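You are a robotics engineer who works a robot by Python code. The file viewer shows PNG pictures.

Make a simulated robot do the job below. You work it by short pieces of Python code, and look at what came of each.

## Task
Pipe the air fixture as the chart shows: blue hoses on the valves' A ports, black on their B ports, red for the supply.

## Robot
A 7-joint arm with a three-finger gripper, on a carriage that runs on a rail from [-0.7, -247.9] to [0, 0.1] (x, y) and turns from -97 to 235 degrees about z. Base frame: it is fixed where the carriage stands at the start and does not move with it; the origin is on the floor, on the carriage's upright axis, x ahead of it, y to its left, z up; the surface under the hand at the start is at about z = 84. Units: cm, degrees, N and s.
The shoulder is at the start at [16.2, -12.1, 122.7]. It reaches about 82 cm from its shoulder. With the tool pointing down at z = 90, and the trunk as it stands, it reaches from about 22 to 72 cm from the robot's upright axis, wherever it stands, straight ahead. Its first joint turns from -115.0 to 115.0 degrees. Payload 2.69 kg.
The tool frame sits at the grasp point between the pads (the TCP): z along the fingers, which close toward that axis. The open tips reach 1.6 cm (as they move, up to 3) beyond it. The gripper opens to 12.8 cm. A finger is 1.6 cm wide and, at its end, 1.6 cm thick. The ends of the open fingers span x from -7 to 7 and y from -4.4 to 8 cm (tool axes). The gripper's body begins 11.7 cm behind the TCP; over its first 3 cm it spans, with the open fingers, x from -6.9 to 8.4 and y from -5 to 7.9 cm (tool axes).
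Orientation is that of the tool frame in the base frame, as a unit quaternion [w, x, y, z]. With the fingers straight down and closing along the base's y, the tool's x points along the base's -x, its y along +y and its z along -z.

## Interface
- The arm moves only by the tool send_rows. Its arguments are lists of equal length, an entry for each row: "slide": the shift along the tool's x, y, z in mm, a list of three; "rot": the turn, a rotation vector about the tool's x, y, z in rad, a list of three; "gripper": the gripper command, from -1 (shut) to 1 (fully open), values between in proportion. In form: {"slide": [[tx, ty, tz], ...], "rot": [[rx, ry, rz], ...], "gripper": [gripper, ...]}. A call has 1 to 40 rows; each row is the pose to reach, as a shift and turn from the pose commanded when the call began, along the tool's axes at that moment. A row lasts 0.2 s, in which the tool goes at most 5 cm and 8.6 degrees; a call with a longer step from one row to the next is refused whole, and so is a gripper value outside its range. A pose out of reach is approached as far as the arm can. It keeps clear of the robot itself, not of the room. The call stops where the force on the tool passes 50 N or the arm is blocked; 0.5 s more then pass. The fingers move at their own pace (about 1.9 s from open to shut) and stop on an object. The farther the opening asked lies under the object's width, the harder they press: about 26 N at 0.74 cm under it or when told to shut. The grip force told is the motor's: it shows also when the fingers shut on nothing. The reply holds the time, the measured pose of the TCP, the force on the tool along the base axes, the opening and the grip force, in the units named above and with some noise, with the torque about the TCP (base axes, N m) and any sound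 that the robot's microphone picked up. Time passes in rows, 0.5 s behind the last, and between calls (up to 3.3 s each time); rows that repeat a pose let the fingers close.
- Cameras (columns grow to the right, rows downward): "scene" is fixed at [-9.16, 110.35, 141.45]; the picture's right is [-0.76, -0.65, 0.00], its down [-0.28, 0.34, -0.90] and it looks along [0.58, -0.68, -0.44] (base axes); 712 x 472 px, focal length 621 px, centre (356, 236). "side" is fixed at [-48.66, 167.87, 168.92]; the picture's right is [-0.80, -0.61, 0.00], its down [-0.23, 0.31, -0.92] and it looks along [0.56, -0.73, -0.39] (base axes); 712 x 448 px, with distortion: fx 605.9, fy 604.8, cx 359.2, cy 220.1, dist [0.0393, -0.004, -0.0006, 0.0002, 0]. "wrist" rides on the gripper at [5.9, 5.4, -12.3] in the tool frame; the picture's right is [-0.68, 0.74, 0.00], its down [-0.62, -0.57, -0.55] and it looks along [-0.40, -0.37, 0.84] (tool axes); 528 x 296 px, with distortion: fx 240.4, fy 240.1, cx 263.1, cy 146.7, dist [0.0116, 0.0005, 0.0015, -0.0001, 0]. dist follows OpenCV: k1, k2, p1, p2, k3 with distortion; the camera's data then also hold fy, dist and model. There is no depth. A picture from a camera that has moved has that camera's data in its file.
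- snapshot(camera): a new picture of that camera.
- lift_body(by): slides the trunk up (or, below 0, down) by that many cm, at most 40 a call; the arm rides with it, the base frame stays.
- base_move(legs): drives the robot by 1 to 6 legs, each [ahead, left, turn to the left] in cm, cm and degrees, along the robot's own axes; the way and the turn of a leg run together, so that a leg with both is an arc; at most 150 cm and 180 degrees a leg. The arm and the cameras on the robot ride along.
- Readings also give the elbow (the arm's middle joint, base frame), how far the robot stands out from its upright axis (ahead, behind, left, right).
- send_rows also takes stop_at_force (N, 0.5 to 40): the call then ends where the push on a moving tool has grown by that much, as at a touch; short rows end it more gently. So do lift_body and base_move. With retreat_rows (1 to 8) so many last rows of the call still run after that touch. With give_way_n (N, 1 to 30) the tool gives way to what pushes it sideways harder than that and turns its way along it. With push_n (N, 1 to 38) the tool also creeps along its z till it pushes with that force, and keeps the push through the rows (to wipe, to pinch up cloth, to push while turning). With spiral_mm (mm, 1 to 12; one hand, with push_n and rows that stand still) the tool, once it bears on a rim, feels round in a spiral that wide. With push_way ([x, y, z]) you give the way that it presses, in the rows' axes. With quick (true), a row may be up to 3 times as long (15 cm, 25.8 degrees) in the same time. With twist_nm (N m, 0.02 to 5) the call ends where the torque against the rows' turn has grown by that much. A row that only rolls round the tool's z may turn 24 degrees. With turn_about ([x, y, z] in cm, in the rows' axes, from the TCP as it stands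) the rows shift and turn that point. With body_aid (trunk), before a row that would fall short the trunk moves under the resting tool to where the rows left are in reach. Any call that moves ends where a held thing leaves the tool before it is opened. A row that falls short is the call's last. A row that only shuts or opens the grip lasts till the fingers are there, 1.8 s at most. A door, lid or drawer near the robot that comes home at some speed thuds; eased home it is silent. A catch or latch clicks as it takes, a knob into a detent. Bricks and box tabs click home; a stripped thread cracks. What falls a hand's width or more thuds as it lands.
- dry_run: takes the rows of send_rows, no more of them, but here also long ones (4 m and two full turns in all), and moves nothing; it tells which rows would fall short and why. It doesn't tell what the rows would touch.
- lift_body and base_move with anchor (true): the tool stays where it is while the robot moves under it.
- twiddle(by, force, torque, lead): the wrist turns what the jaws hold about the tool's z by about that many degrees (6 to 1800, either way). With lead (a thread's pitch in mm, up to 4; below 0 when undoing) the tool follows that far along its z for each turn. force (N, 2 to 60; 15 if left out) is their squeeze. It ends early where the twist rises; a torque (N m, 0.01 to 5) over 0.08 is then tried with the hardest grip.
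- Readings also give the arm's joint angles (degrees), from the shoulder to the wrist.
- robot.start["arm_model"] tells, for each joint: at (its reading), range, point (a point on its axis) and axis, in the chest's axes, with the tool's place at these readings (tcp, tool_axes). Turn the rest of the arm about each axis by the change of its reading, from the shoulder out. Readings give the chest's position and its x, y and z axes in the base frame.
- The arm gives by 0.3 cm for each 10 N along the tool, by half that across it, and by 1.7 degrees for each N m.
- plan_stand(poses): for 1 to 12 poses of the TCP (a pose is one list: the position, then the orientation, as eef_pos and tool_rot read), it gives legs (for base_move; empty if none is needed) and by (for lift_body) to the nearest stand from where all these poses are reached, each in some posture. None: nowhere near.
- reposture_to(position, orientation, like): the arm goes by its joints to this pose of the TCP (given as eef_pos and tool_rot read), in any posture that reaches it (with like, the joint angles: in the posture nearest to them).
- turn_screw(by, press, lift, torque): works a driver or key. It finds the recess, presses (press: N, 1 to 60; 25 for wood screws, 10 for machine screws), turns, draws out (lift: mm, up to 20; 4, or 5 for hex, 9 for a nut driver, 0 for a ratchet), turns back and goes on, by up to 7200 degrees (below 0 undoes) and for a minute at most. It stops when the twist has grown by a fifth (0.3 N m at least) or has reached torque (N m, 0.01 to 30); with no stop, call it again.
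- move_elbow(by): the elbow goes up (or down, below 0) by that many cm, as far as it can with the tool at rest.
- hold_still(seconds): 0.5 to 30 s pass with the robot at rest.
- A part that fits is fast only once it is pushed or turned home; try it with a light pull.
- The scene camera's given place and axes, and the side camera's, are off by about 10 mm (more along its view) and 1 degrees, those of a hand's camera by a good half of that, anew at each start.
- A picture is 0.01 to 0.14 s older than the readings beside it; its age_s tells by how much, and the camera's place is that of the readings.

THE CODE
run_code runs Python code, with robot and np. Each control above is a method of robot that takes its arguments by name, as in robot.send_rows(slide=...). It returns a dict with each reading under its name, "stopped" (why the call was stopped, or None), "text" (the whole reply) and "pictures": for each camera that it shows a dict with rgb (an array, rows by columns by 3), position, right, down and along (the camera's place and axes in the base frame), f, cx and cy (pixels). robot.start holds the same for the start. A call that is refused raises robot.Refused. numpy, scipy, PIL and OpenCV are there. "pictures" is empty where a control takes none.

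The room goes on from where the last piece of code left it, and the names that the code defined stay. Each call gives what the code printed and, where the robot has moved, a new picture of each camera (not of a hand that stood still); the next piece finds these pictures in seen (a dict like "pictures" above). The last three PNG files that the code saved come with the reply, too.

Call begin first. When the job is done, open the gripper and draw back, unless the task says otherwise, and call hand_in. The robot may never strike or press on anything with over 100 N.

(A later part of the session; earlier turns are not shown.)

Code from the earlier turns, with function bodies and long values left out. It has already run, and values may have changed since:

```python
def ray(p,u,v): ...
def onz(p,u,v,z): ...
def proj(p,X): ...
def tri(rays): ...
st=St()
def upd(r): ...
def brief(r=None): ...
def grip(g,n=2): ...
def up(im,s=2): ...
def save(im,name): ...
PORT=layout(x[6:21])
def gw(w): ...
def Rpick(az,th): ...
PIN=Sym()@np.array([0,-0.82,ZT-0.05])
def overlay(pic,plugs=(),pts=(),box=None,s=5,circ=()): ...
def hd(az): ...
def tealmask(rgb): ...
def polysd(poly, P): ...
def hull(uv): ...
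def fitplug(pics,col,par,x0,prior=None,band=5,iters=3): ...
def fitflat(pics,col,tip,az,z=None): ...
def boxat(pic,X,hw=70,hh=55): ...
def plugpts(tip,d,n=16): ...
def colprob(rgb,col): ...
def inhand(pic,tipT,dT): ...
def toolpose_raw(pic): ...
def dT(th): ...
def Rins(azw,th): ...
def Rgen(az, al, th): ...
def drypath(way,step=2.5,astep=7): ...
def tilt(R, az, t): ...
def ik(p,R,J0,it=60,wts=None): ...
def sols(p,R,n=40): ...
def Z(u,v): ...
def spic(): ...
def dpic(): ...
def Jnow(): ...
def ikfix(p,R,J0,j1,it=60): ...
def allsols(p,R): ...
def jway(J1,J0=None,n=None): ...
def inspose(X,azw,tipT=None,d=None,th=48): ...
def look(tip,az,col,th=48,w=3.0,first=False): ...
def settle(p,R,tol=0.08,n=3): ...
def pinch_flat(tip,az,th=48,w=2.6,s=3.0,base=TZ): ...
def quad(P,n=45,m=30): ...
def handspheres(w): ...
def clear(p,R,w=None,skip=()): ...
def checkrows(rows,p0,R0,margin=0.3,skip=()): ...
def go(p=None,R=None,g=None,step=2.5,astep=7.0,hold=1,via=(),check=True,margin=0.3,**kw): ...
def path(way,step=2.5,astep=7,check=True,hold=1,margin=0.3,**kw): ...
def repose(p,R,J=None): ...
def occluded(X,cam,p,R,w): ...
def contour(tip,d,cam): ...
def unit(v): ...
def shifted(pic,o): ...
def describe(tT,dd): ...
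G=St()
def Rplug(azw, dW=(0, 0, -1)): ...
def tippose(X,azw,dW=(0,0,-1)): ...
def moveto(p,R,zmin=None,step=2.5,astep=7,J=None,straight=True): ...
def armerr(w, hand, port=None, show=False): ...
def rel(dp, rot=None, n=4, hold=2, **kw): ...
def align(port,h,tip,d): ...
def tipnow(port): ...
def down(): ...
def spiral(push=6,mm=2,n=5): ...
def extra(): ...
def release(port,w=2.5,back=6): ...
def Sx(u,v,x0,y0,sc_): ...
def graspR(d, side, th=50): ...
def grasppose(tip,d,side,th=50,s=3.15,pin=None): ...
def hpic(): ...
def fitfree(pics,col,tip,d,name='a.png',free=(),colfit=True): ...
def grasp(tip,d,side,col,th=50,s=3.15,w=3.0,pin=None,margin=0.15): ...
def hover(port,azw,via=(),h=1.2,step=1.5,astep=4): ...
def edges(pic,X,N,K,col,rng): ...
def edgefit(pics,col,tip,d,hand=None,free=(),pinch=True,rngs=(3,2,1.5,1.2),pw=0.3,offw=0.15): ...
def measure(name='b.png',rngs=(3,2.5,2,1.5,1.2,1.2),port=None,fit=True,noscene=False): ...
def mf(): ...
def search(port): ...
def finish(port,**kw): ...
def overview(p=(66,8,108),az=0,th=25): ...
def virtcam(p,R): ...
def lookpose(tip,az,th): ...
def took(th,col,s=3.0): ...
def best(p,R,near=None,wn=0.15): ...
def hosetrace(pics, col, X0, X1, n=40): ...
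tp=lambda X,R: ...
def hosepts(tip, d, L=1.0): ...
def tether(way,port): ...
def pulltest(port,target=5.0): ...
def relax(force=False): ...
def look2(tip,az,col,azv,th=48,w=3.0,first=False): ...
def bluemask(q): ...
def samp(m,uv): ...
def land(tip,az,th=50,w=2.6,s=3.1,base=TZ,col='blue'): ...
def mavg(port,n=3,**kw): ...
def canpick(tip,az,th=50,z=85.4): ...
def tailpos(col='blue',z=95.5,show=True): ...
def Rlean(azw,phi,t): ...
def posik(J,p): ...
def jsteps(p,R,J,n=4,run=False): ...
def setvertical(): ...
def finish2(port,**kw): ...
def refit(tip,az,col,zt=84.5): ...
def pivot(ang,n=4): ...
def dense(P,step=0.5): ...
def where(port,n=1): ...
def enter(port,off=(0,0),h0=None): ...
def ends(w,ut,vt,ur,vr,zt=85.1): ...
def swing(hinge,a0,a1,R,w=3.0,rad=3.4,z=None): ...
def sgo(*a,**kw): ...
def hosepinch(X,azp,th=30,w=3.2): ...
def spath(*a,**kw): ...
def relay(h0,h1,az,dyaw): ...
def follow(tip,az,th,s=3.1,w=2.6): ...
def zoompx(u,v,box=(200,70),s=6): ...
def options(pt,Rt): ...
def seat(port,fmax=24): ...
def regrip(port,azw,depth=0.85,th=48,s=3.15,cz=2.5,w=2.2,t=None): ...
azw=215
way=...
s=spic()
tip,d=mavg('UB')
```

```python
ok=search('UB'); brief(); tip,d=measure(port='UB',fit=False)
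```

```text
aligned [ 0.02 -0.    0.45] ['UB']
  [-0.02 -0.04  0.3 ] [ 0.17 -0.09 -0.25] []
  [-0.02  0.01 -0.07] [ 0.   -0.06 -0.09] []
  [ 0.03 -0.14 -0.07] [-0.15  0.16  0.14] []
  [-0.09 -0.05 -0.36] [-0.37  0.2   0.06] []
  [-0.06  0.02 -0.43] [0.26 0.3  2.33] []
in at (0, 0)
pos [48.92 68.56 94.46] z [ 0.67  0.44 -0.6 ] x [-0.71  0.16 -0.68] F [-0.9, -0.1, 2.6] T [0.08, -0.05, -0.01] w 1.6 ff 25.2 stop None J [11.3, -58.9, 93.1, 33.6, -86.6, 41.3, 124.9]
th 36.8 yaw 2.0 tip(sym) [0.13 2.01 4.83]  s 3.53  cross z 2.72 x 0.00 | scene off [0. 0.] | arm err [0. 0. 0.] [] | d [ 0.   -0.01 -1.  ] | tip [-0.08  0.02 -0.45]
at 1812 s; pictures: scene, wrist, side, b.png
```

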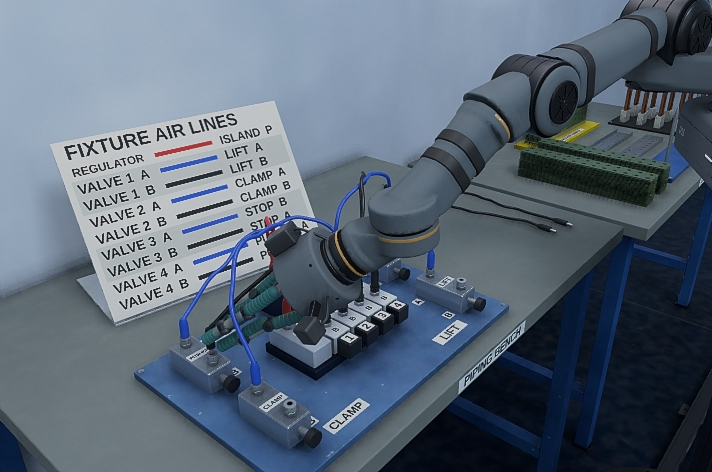

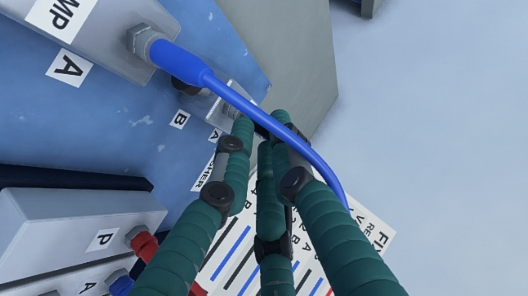

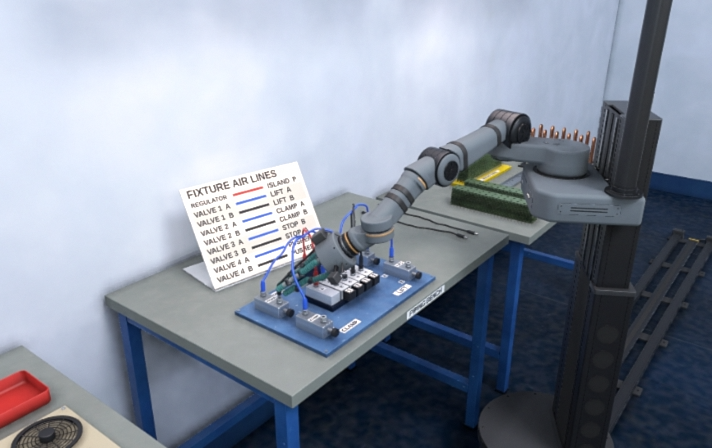

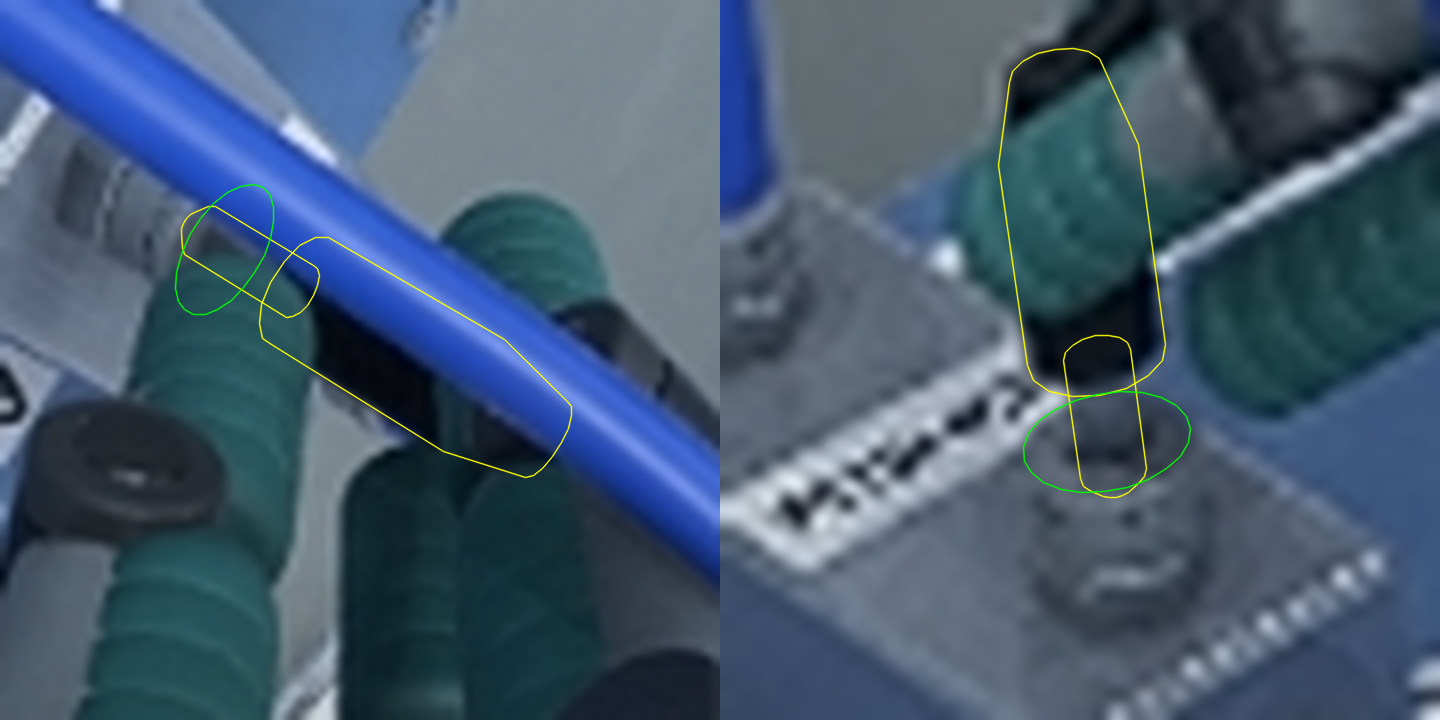

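```python
finish2('UB',w=2.3,back=5)
```

```text
[ 0.02  0.03 -0.47] [0.32 0.14 4.31] 1.6 []
  [-0.14 -0.09 -0.68] [ 0.11 -0.32  4.76] 1.6 []
  [ 0.07 -0.01 -0.78] [ 0.49 -0.4   4.42] 1.6 []
  [ 0.01 -0.   -0.9 ] [ 0.27 -1.22  6.87] 1.6 []
  [ 0.01 -0.02 -0.85] [ 0.12 -1.26  9.01] 1.6 []
  [ 0.    0.1  -1.05] [-0.24 -0.86 11.75] 1.6 []
  [ 0.08  0.06 -1.03] [ 0.42 -1.51 14.11] 1.6 []
  [ 0.05  0.04 -1.15] [ 0.46 -0.82 15.4 ] 1.6 []
  [ 0.02  0.05 -1.5 ] [ 0.74 -0.37 12.75] 1.6 ['heard: snap']
th 36.8 yaw 2.0 tip(sym) [0.13 2.01 4.83]  s 3.53  cross z 2.72 x 0.00 | scene off [0. 0.] | arm err [0. 0. 0.] [] | d [ 0.01  0.01 -1.  ] | tip [ 0.02  0.05 -1.5 ]
unloaded [ 0.05  0.01 -1.64] [0.75 2.01 5.88]
pull [-0.08 -0.01 -1.54] [ 0.32  0.33 -8.06] []
holds True
open 2.27 [-0.09, -0.33, -0.4] []
pos [45.52 66.16 96.28] z [ 0.67  0.44 -0.6 ] x [-0.72  0.16 -0.68] F [0.2, 0.5, 0.5] T [-0.05, 0.01, 0.0] w 2.27 ff 0.0 stop None J [22.1, -74.3, 89.2, 39.4, -87.9, 45.0, 128.1]
at 1829 s; pictures: scene, wrist, side, b.png
```

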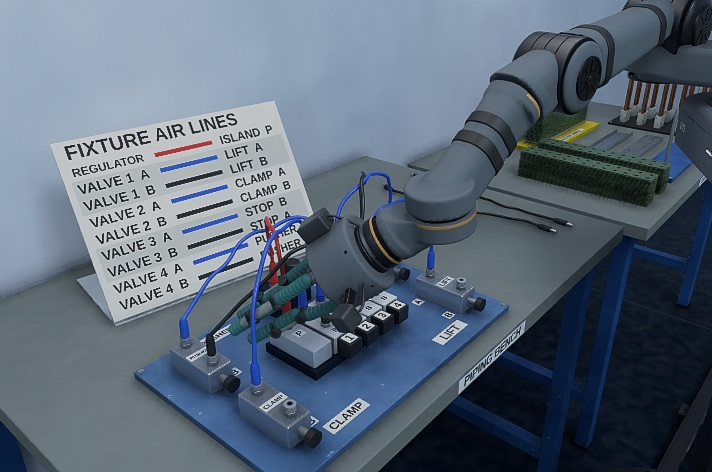

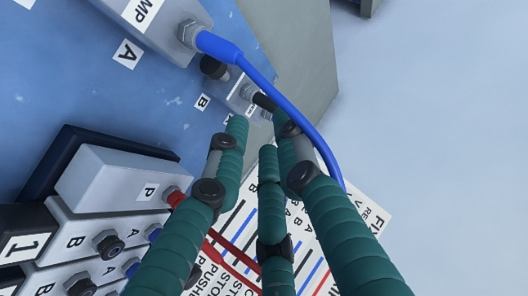

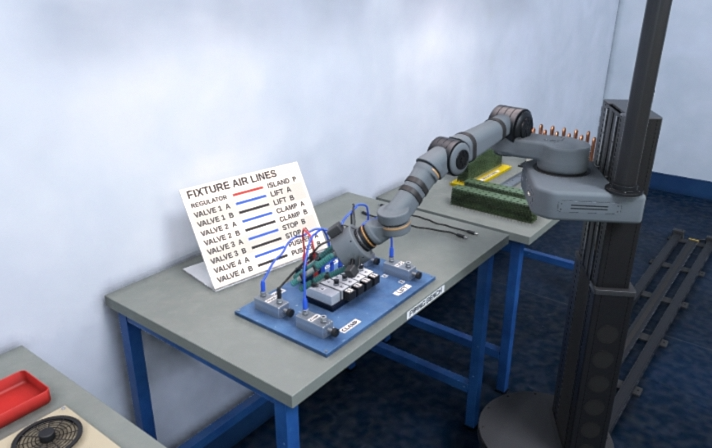

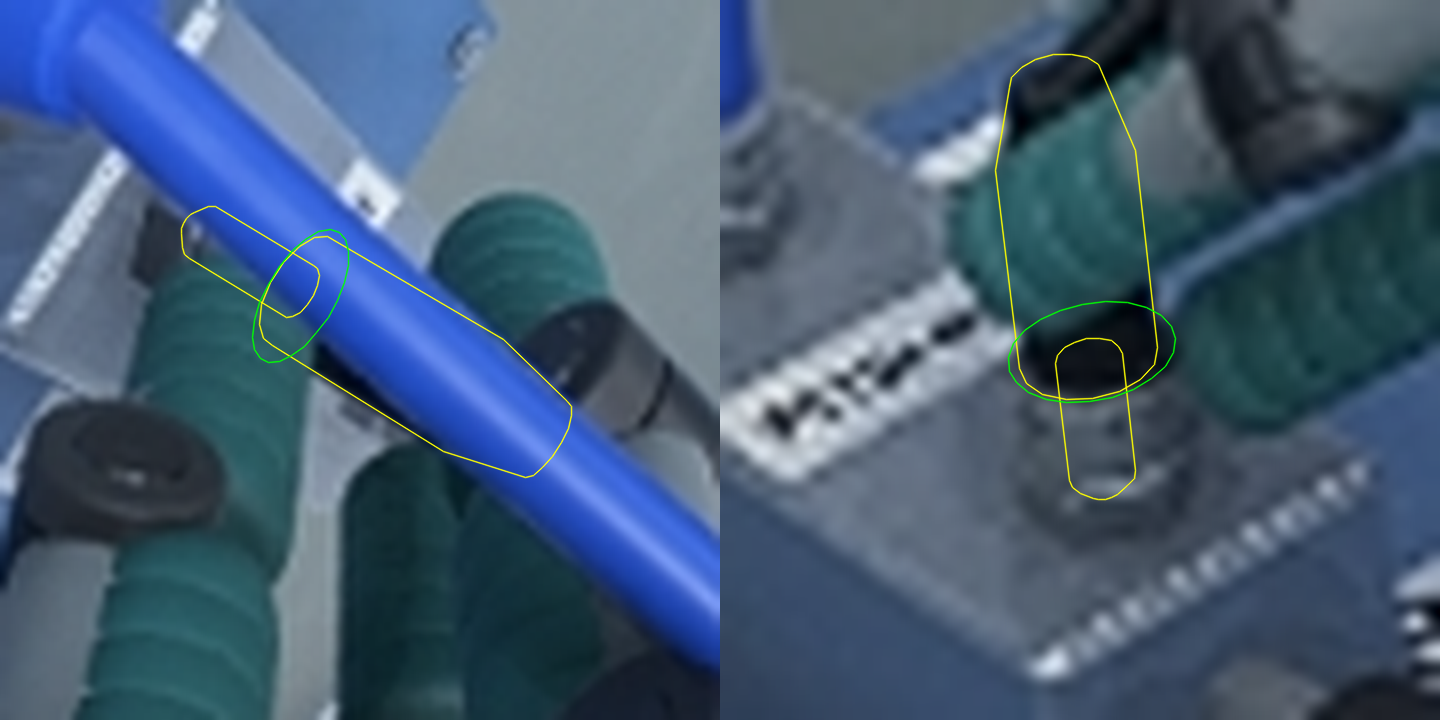

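```python
sgo(st.p+7*hd(210)+[0,0,3.5],step=1,stop_at_force=5); sgo(st.p+7*hd(205)+[0,0,7],step=1.5,hold=1)
way=[(np.array([30,45,112.]),Rpick(200,-20)),(np.array([33,25,112.]),Rpick(190,0))]
print(drypath(way,2,5)[:300]); spath(way,step=2,astep=5,hold=3); brief()
s=spic(); save(up(s['rgb'][160:460,160:500],3),'a.png')
```

```text
every row is in reach
pos [ 32.85  24.92 111.9 ] z [ 0.  0. -1.] x [-0.94  0.34 -0.  ] F [0.6, -0.7, 0.6] T [0.03, 0.0, 0.0] w 2.27 ff 0.0 stop None J [69.0, -102.9, 25.2, 105.5, -15.5, 57.3, 69.3]
at 1839 s; pictures: scene, wrist, side, a.png
```

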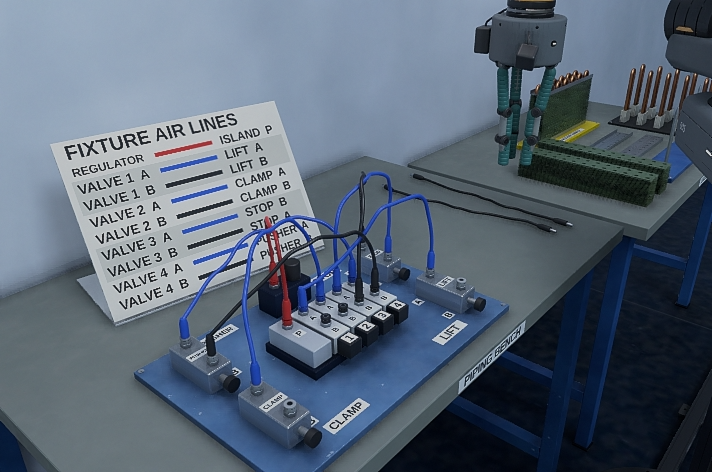

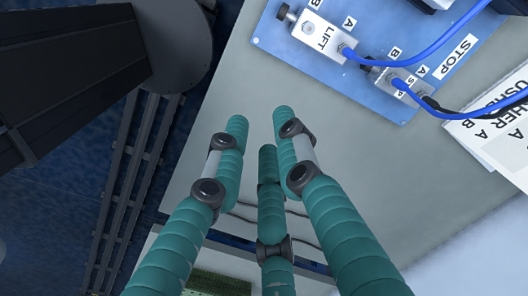

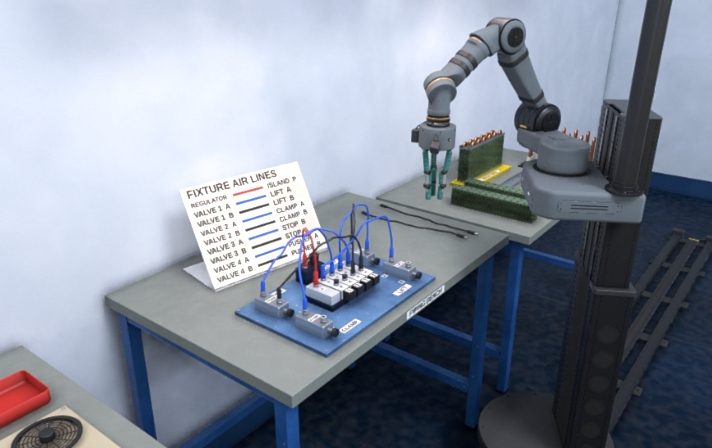

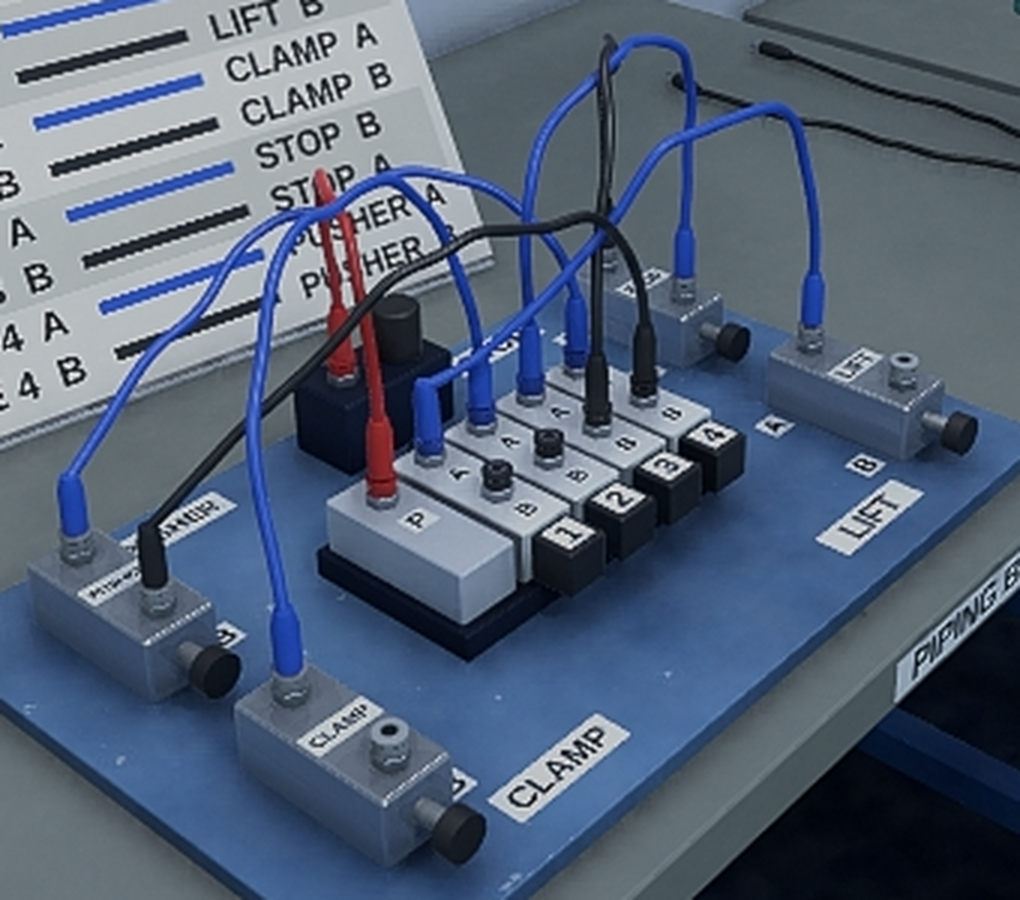

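```python
for tipxy in [(35,38),(33,39)]:
    for a in (-90,-80,-70,-55):
        print(tipxy,a,[(th,canpick(tipxy,a,th)) for th in (32,38,44)])
for azw in (185,200,215,230):
    G.d=dT(46);G.tip=PIN+3.15*G.d
    p_,R_=tippose(PORT['CB']-[0,0,1.6],azw); print(azw,clear(p_,R_)[:3],[np.round(J) for J in allsols(p_,R_) if J[5]>0][::2])
```

```text
(35, 38) -90 [(32, (5, array([-30.,  -1.,  82.,  60., -39.,  79., -11.]), [(-0.1, 'coils'), (2.64, 'island')])), (38, (4, array([-30.,  -2.,  93.,  38., -48., 101., -21.]), [(-0.1, 'coils'), (2.48, 'island')])), (44, (0, None, [(-0.11, 'coils'), (2.38, 'island')]))]
(35, 38) -80 [(32, (6, array([-30.,  -4.,  79.,  69., -40.,  71., -10.]), [(0.88, 'coils'), (3.78, 'island')])), (38, (4, array([-45.,  14.,  88.,  52., -49.,  88., -21.]), [(0.92, 'coils'), (3.82, 'island')])), (44, (2, array([-30.,  -8., 102.,  23., -60., 116., -34.]), [(0.96, 'coils'), (3.86, 'island')]))]
(35, 38) -70 [(32, (7, array([-45.,  13.,  76.,  77., -46.,  63., -11.]), [(1.88, 'coils'), (4.16, 'cylL')])), (38, (6, array([-45.,  10.,  83.,  66., -50.,  75., -16.]), [(1.96, 'coils'), (4.37, 'cylL')])), (44, (4, array([-45.,   8.,  91.,  51., -56.,  91., -23.]), [(2.0, 'coils'), (4.61, 'cylL')]))]
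(35, 38) -55 [(32, (10, array([ -45.,    9.,   72.,   91.,  152.,  -50., -158.]), [(3.03, 'coils'), (4.05, 'cylL')])), (38, (10, array([-45.,   5.,  77.,  83., -56.,  60.,  -7.]), [(3.05, 'coils'), (4.23, 'cylL')])), (44, (9, array([ -45.,    2.,   83.,   74.,  161.,  -71., -151.]), [(3.07, 'coils'), (4.43, 'cylL')]))]
(33, 39) -90 [(32, (6, array([-30.,  -4.,  82.,  60., -37.,  80.,  -9.]), [(1.9, 'coils'), (4.54, 'island')])), (38, (5, array([-30.,  -5.,  93.,  38., -46., 102., -20.]), [(1.82, 'coils'), (4.44, 'island')])), (44, (0, None, [(1.6, 'coils'), (4.38, 'island')]))]
(33, 39) -80 [(32, (6, array([-45.,  13.,  80.,  67., -42.,  72., -12.]), [(2.88, 'coils'), (5.34, 'cylL')])), (38, (4, array([-45.,  11.,  88.,  52., -48.,  88., -19.]), [(2.92, 'coils'), (5.56, 'cylL')])), (44, (0, None, [(2.96, 'coils'), (5.81, 'cylL')]))]
(33, 39) -70 [(32, (9, array([-45.,  10.,  77.,  77., -44.,  63., -10.]), [(3.88, 'coils'), (5.33, 'cylL')])), (38, (6, array([-45.,   7.,  83.,  65., -49.,  77., -15.]), [(3.96, 'coils'), (5.56, 'cylL')])), (44, (4, array([-45.,   5.,  91.,  49., -55.,  93., -23.]), [(4.0, 'coils'), (5.8, 'cylL')]))]
(33, 39) -55 [(32, (11, array([ -45.,    5.,   72.,   90.,  155.,  -51., -157.]), [(5.03, 'coils'), (5.28, 'cylL')])), (38, (9, array([ -45.,    2.,   77.,   82.,  159.,  -62., -154.]), [(5.05, 'coils'), (5.49, 'cylL')])), (44, (7, array([-45.,  -1.,  83.,  72., -57.,  74., -11.]), [(5.07, 'coils'), (5.73, 'cylL')]))]
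185 [(0.72, 'cylC'), (0.84, 'CB'), (1.57, 'rodC')] [array([-60.,  11.,  97.,  21., -70.,  71., 110.])]
200 [(0.69, 'cylC'), (0.84, 'CB'), (1.57, 'rodC')] [array([-75.,  34.,  81.,  58., -85.,  40., 134.]), array([-45.,  -6.,  78.,  68., -89.,  45., 145.]), array([-15., -45.,  86.,  47., -75.,  57., 128.])]
215 [(0.67, 'cylC'), (0.84, 'CB'), (1.58, 'rodC')] [array([ -75.,   39.,   75.,   76., -122.,   27.,  164.]), array([ -15.,  -42.,   75.,   75., -100.,   39.,  154.]), array([ 15., -77.,  96.,  22., -67.,  56., 104.])]
230 [(0.67, 'cylC'), (0.84, 'CB'), (1.72, 'rodC')] [array([   0.,  -55.,   74.,   78., -120.,   30.,  164.]), array([ 30., -88.,  94.,  27., -62.,  39.,  97.])]
at 1839 s; pictures: none, as the robot has not moved
```

```python
tipK=np.array([36.5,-6,84.5])
pl,Rl=lookpose(tipK,180,47); print(pl)
st.g=gw(2.6)
way=[(np.array([38,5,106.]),Rpick(183,25)),(pl+[0,0,4],Rl),(pl,Rl)]
print(drypath(way,2,5)[:400]); spath(way,step=1.8,astep=5,hold=3); brief()
w=hpic(); t1,a1,e=fitflat([w],'black',tipK,180); print(t1,a1,e)
bx=boxat(w,t1-2.5*hd(a1),50,40); print(bx)
save(overlay(w,[(t1,hd(a1))],box=bx,s=9),'a.png')
```

```text
[40.06 -9.   91.08]
every row is in reach
pos [39.91 -9.19 91.31] z [-0.73 -0.   -0.68] x [-0.59  0.5   0.63] F [-0.4, 0.1, 0.9] T [0.02, -0.01, 0.01] w 2.57 ff 0.1 stop None J [69.6, -36.5, 82.1, 69.5, -28.8, 90.2, 2.4]
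[36.38 -5.68 84.5 ] 174.08743412136283 0.330201721923634
(275, 58, 375, 138)
at 1845 s; pictures: scene, wrist, side, a.png
```

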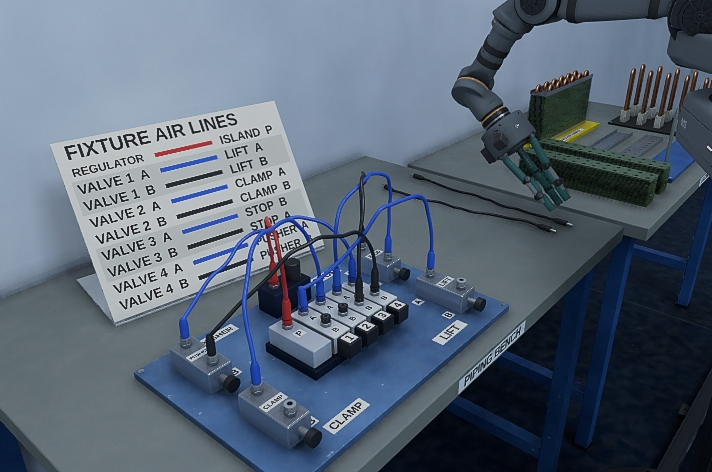

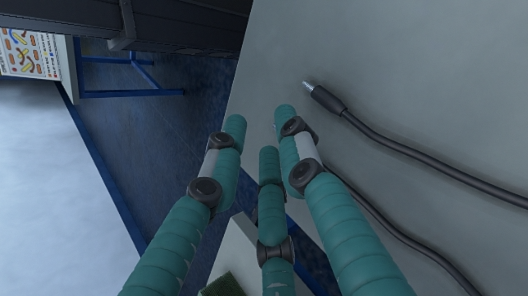

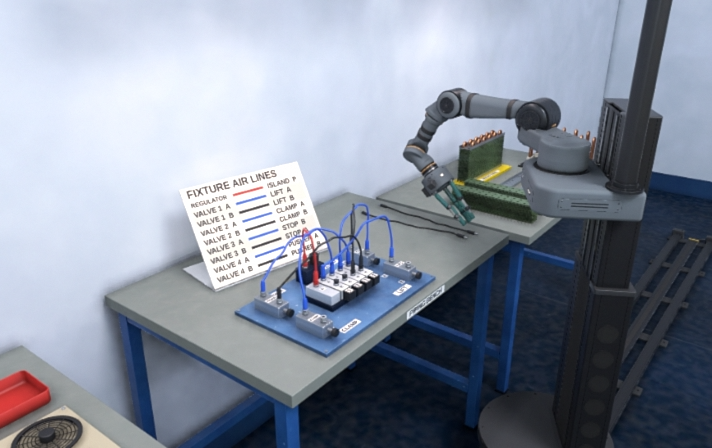

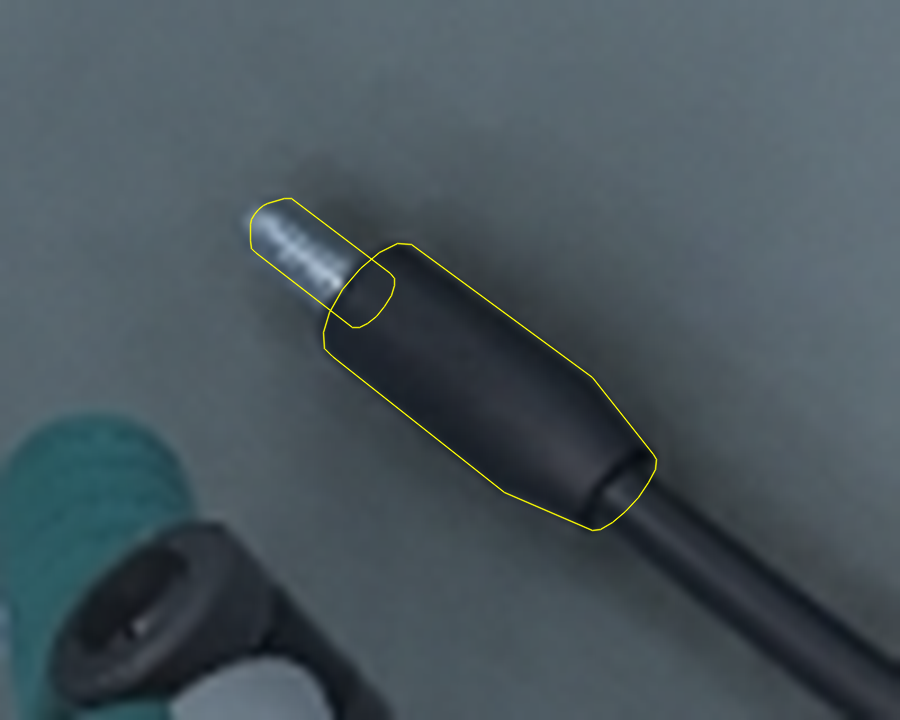

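```python
ok=land(t1,a1,44,2.5,3.2,col='black'); brief()
```

```text
STOPPED stopped in row 8: the force on the tool changed by as much as was asked; the commanded pose now lies on the row's line, as far along as the tool got
touch at [41.14 -6.03 87.23] expected [40.98 -6.16] 87.29
pos [41.14 -6.04 87.22] z [-0.69  0.07 -0.72] x [-0.57  0.56  0.6 ] F [1.4, 0.9, 5.6] T [0.04, -0.05, -0.01] w 2.57 ff 0.0 stop None J [67.9, -35.6, 87.1, 65.2, -21.7, 84.9, 7.3]
at 1851 s; pictures: scene, wrist, side, a.png
```

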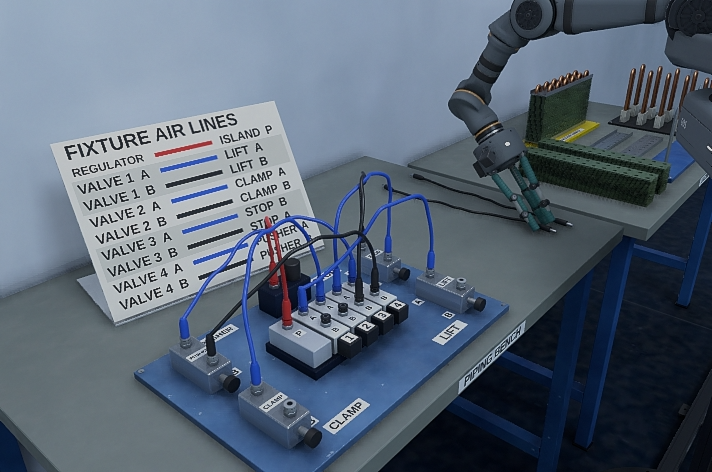

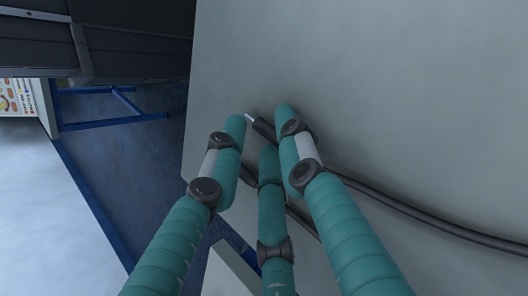

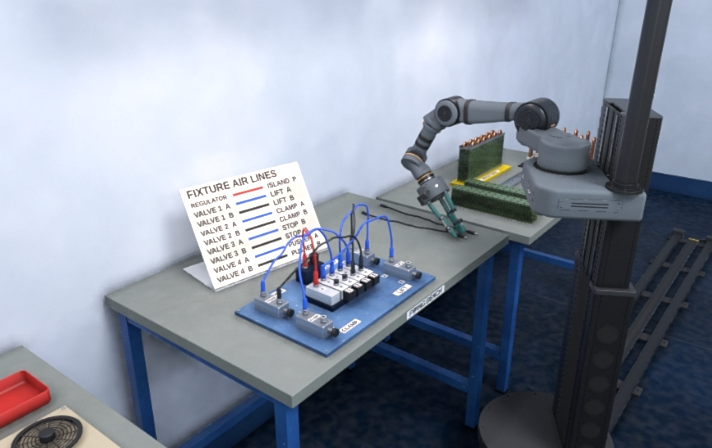

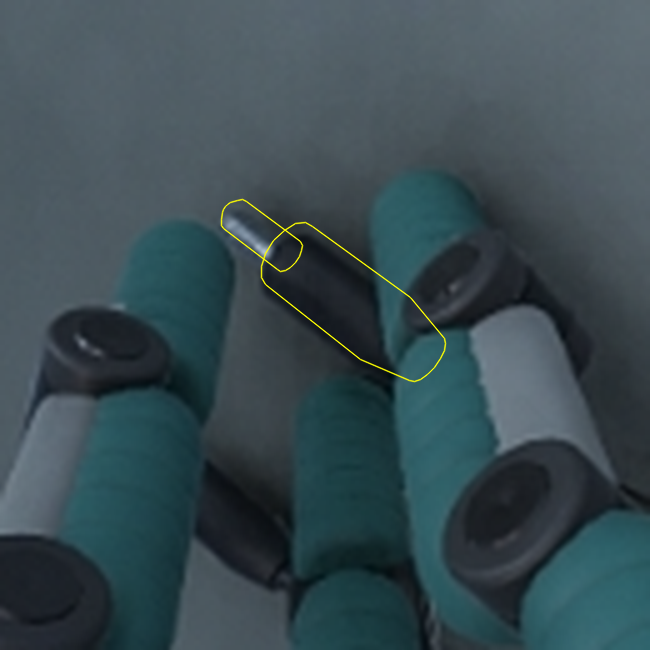

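```python
grip(-1,3); brief()
sgo(st.p+[1.5,0.5,4],step=0.7,hold=2,check=False); brief()
tip,d=measure()
way=[(np.array([43,0,100.]),Rpick(170,28)),(np.array([39,6,111.]),Rpick(155,5)),(np.array([34,17,117.]),Rpick(120,0)),(np.array([32,30,120.]),Rpick(100,0)),(np.array([32,45,121.]),Rpick(95,0)),(np.array([32,64,121.]),Rpick(95,0))]
print(drypath(way,2,5)[:500])
for z in (105,112,121): print(z,[np.round(J) for J in allsols(np.array([32,66,z]),Rpick(95,0)) if J[5]>0][::2])
```

```text
pos [41.09 -6.09 87.23] z [-0.69  0.07 -0.72] x [-0.57  0.56  0.6 ] F [0.4, 0.0, -0.1] T [0.01, -0.01, -0.01] w 1.62 ff 25.5 stop None J [68.0, -35.6, 87.3, 65.3, -21.7, 84.5, 7.4]
pos [42.59 -5.45 91.12] z [-0.69  0.07 -0.72] x [-0.57  0.56  0.6 ] F [0.0, 0.4, -0.3] T [-0.01, 0.04, 0.04] w 1.62 ff 25.6 stop None J [66.9, -35.0, 81.3, 67.4, -23.3, 89.5, 5.9]
th 41.9 yaw 3.4 tip(sym) [0.17 1.63 5.03]  s 3.30  cross z 2.83 x -0.02 | scene off [-0.78 -0.33] | arm err [0. 0. 0.] [] | d [-1.    0.04  0.03] | tip [37.98 -5.27 88.73]
would fall short: row 39, 40 (row 39: the arm is stretched; short by 1.1 cm and 0.0 degrees; no clear posture reaches the last pose from here; it does with the tool turned by [14.0, -6.0, 0.0] degrees about the base axes; with body_aid the robot looks for a place from which the rows are in reach)
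105 []
112 []
121 []
at 1854 s; pictures: scene, wrist, side, b.png
```

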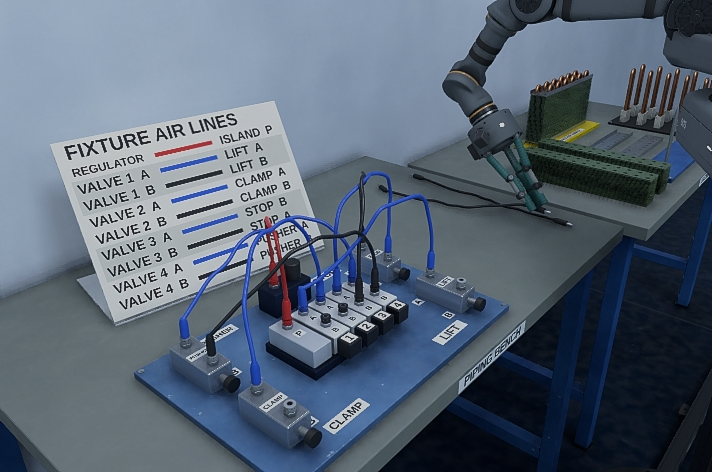

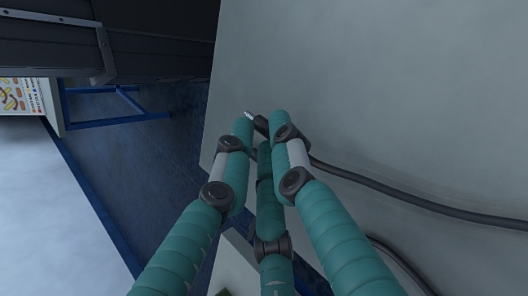

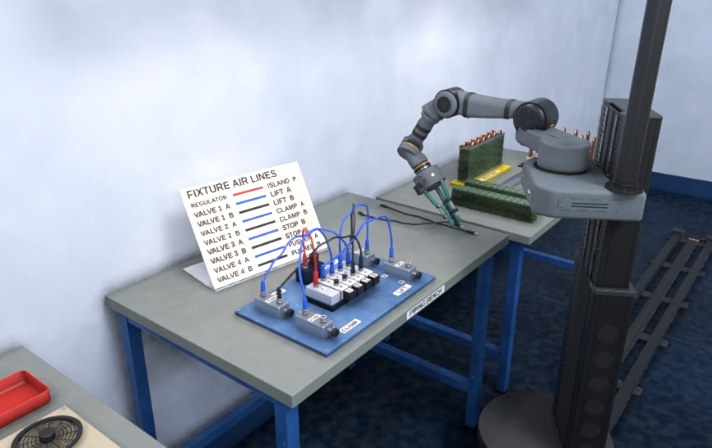

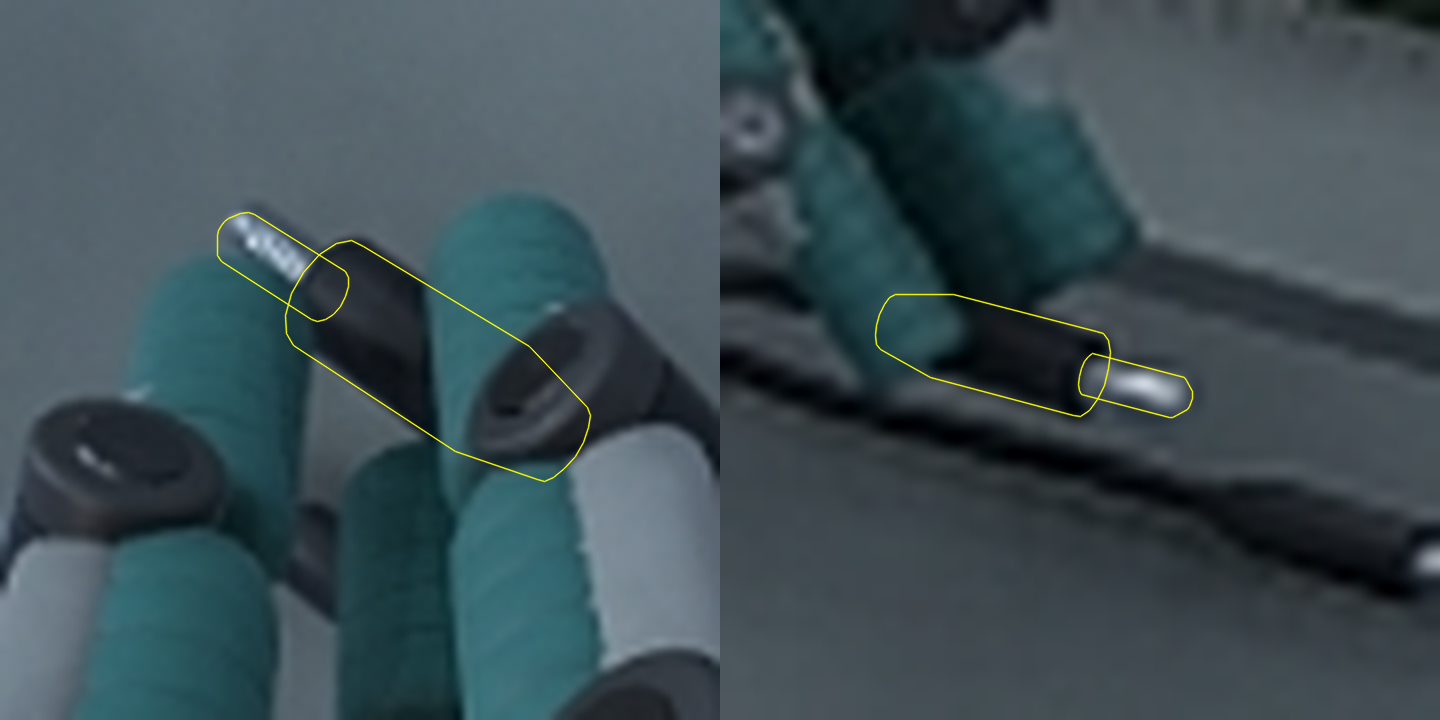

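```python
way=[(np.array([43,0,100.]),Rpick(170,28)),(np.array([39,6,111.]),Rpick(155,5)),(np.array([34,17,117.]),Rpick(120,0)),(np.array([32,30,121.]),Rpick(100,0)),(np.array([32,42,123.]),Rlean(125,-85,40))]
way2=[(np.array([32,52,123.]),Rlean(165,-85,35)),(np.array([32,61,122.]),Rlean(190,-85,30))]
way3=[(np.array([32,63,112.]),Rlean(195,-85,25)),(np.array([32,67,104.]),Rlean(203,-85,12)),tippose(PORT['CB']+[0,0,2],205)]
print(drypath(way+way2+way3,2,5)[:500])
for p_,R_ in way2+way3: print(R_[:,2],[np.round(J) for J in allsols(p_,R_) if J[5]>0][::3])
```

```text
every row is in reach
[ 0.69  0.27 -0.67] [array([  30., -101.,   37.,   81.,  -76.,   76.,  167.])]
[ 0.71  0.45 -0.55] [array([ -75.,   36.,   24.,  117., -118.,   38., -164.]), array([ 15., -86.,  40.,  86., -89.,  65., 167.])]
[ 0.7   0.45 -0.55] [array([ -75.,   35.,   42.,  115., -139.,   46., -149.]), array([ -30.,  -30.,   42.,  116., -120.,   55., -156.]), array([  45., -113.,   77.,   32.,  -81.,   70.,  139.])]
[ 0.68  0.42 -0.61] [array([ -75.,   33.,   58.,   98., -132.,   43., -168.]), array([  0., -67.,  66.,  77., -96.,  55., 165.])]
[ 0.68  0.31 -0.67] [array([ -75.,   34.,   74.,   73., -106.,   38.,  158.]), array([-30., -27.,  73.,  76., -98.,  48., 158.])]
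at 1854 s; pictures: scene, wrist, side
```

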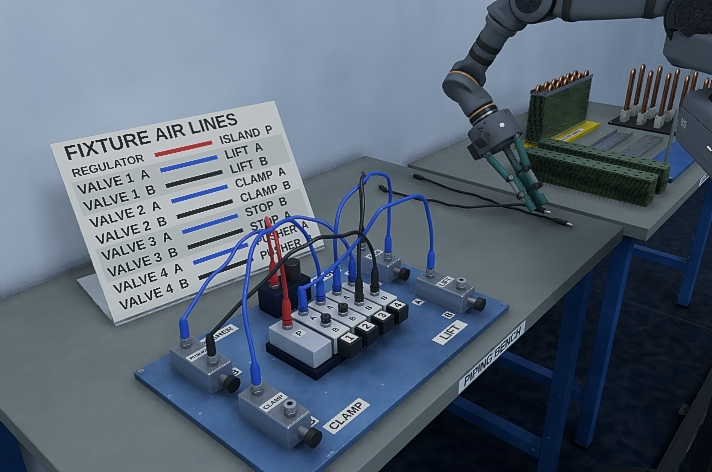

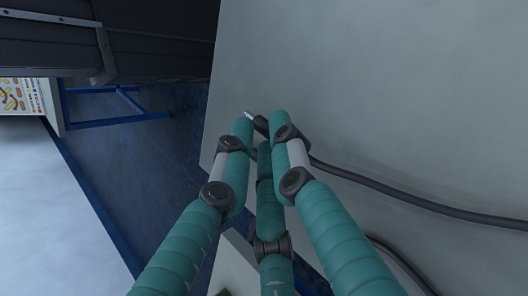

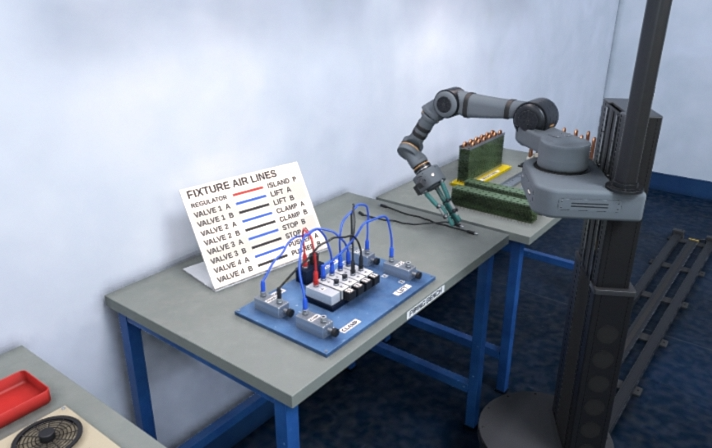

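```python
spath(way[:4],step=1.2,astep=3.5,hold=6); brief()
spath(way[4:],step=1.0,astep=3,hold=8); brief()
```

```text
pos [ 32.08  29.66 121.05] z [-0.01  0.01 -1.  ] x [0.35 0.94 0.  ] F [-0.7, -0.7, -0.7] T [0.01, 0.01, 0.02] w 1.62 ff 26.1 stop None J [55.0, -93.3, 19.0, 92.8, -22.5, 80.4, 156.2]
pos [ 32.16  42.2  123.15] z [ 0.45  0.01 -0.89] x [0.04 1.   0.03] F [0.2, -1.2, 0.2] T [0.05, 0.01, 0.02] w 1.62 ff 26.7 stop None J [34.6, -96.2, 28.8, 79.1, -54.1, 88.7, 166.7]
at 1870 s; pictures: scene, wrist, side
```

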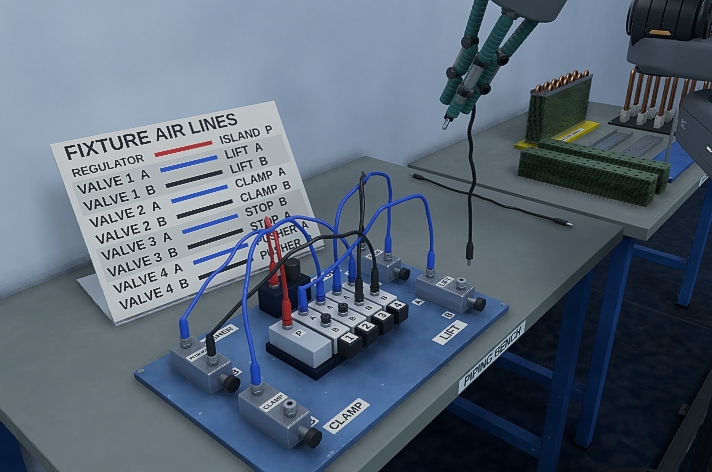

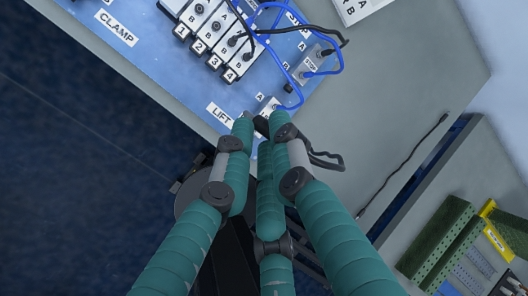

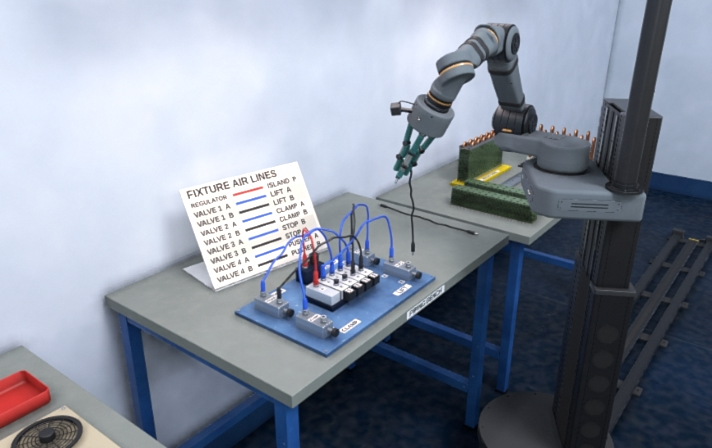

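```python
w=hpic(); s=spic(); dd=dpic()
save(np.hstack([up(w['rgb'][120:200,280:360],6),up(s['rgb'][210:290,430:510],6),up(dd['rgb'][205:285,375:455],6)]),'a.png')
print(tri([ray(s,469.5,264),ray(dd,413,254)]))
for z in (88,90,92,94): X=onz(s,469.5,264,z); print(X,proj(w,X[None]),proj(dd,X[None]))
```

```text
(array([37.85, 26.63, 90.24]), [0.005484140481587138, 0.005484140481557619])
[39.84 23.04 88.  ] [[294.22 139.79]] [[413.56 254.91]]
[38.06 26.26 90.  ] [[283.46 138.81]] [[413.04 254.12]]
[36.29 29.47 92.  ] [[271.33 137.7 ]] [[412.49 253.29]]
[34.51 32.68 94.  ] [[257.55 136.44]] [[411.92 252.43]]
at 1873 s; pictures: a.png
```

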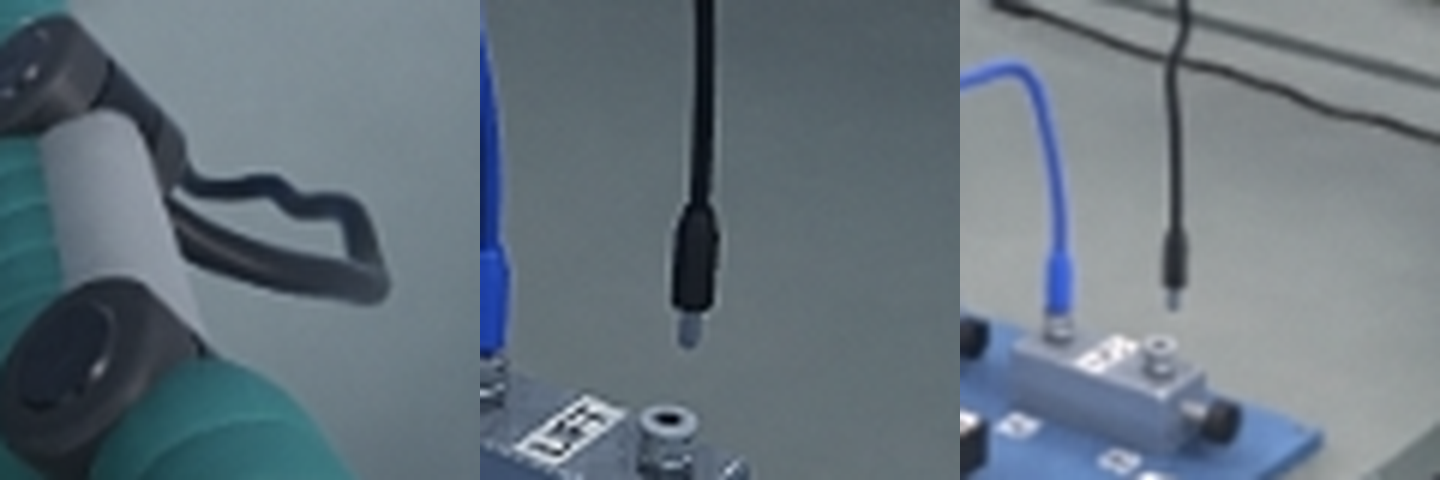

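```python
way2=[(np.array([31.5,43,126.]),Rlean(135,-92,40)),(np.array([31,50,126.]),Rlean(165,-100,35)),(np.array([31,55,125.]),Rlean(185,-100,30))]
print(drypath(way2,2,5)[:300])
spath(way2,step=0.7,astep=2.5,hold=15); brief()
w=hpic(); s=spic(); dd=dpic()
```

```text
every row is in reach
pos [ 31.18  54.94 125.  ] z [ 0.8   0.35 -0.5 ] x [-0.54  0.78 -0.31] F [0.1, 1.0, 0.2] T [0.05, 0.03, 0.06] w 1.62 ff 25.4 stop None J [24.4, -100.4, 39.2, 83.6, -90.9, 81.7, 162.3]
at 1886 s; pictures: scene, wrist, side
```

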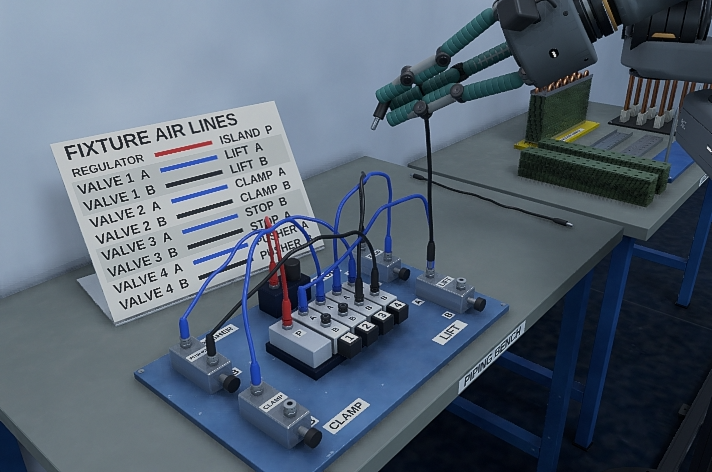

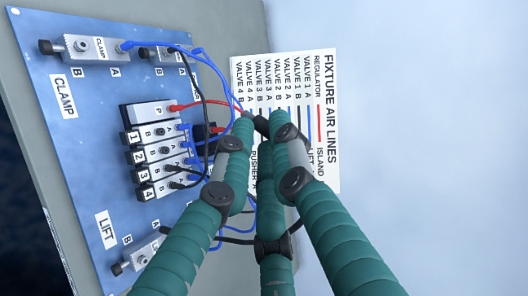

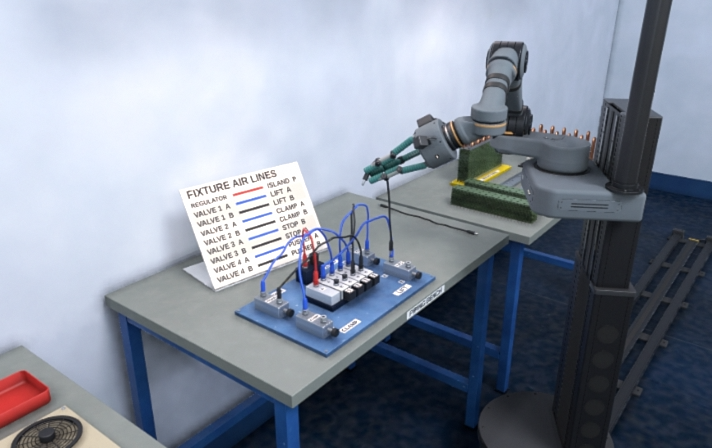

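```python
save(np.hstack([up(w['rgb'][200:260,135:195],9),up(s['rgb'][225:285,400:460],9)]),'a.png')
print(tri([ray(w,160,228.5),ray(s,431.5,260)]),tri([ray(w,171,234),ray(s,431,242)]))
```

```text
(array([37.08, 39.6 , 96.71]), [0.018920303114067578, 0.018920303114029223]) (array([37.44, 39.14, 99.36]), [0.15568681318686597, 0.1556868131868662])
at 1886 s; pictures: a.png
```

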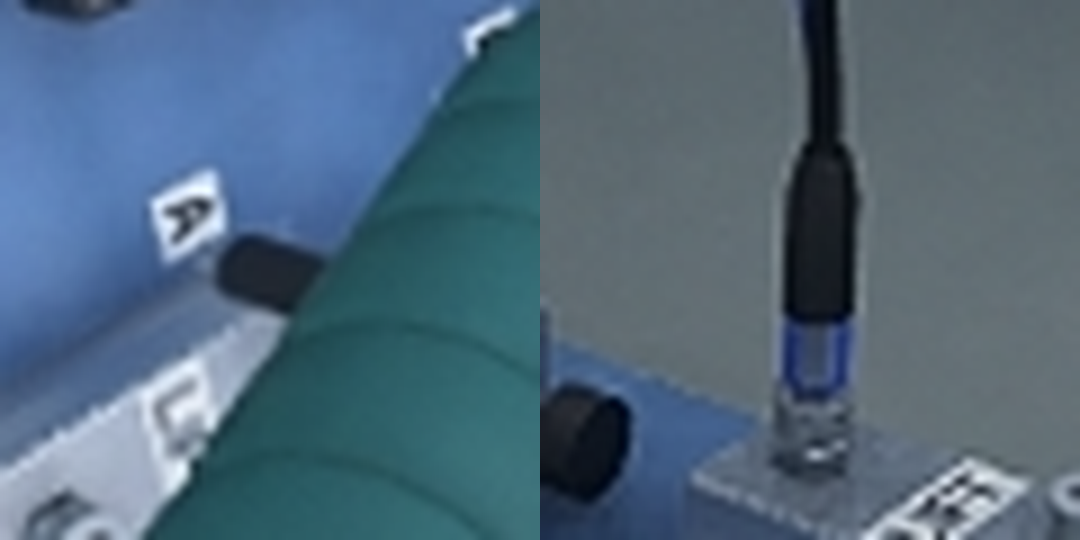

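```python
way2=[(np.array([29,55,119.]),Rlean(190,-110,30))]
print(drypath(way2,2,5)[:300])
spath(way2,step=0.6,astep=2.5,hold=5); upd(robot.hold_still(seconds=8)); brief()
w=hpic(); s=spic()
save(np.hstack([up(w['rgb'][150:296,60:260],4),up(s['rgb'][240:313,400:500],8)]),'a.png')
```

```text
every row is in reach
pos [ 28.69  54.93 118.96] z [ 0.84  0.36 -0.41] x [-0.52  0.76 -0.4 ] F [-0.1, 0.0, -0.3] T [0.02, 0.0, 0.03] w 1.62 ff 25.6 stop None J [23.8, -104.4, 49.4, 85.7, -98.5, 85.1, 171.5]
at 1897 s; pictures: scene, wrist, side, a.png
```

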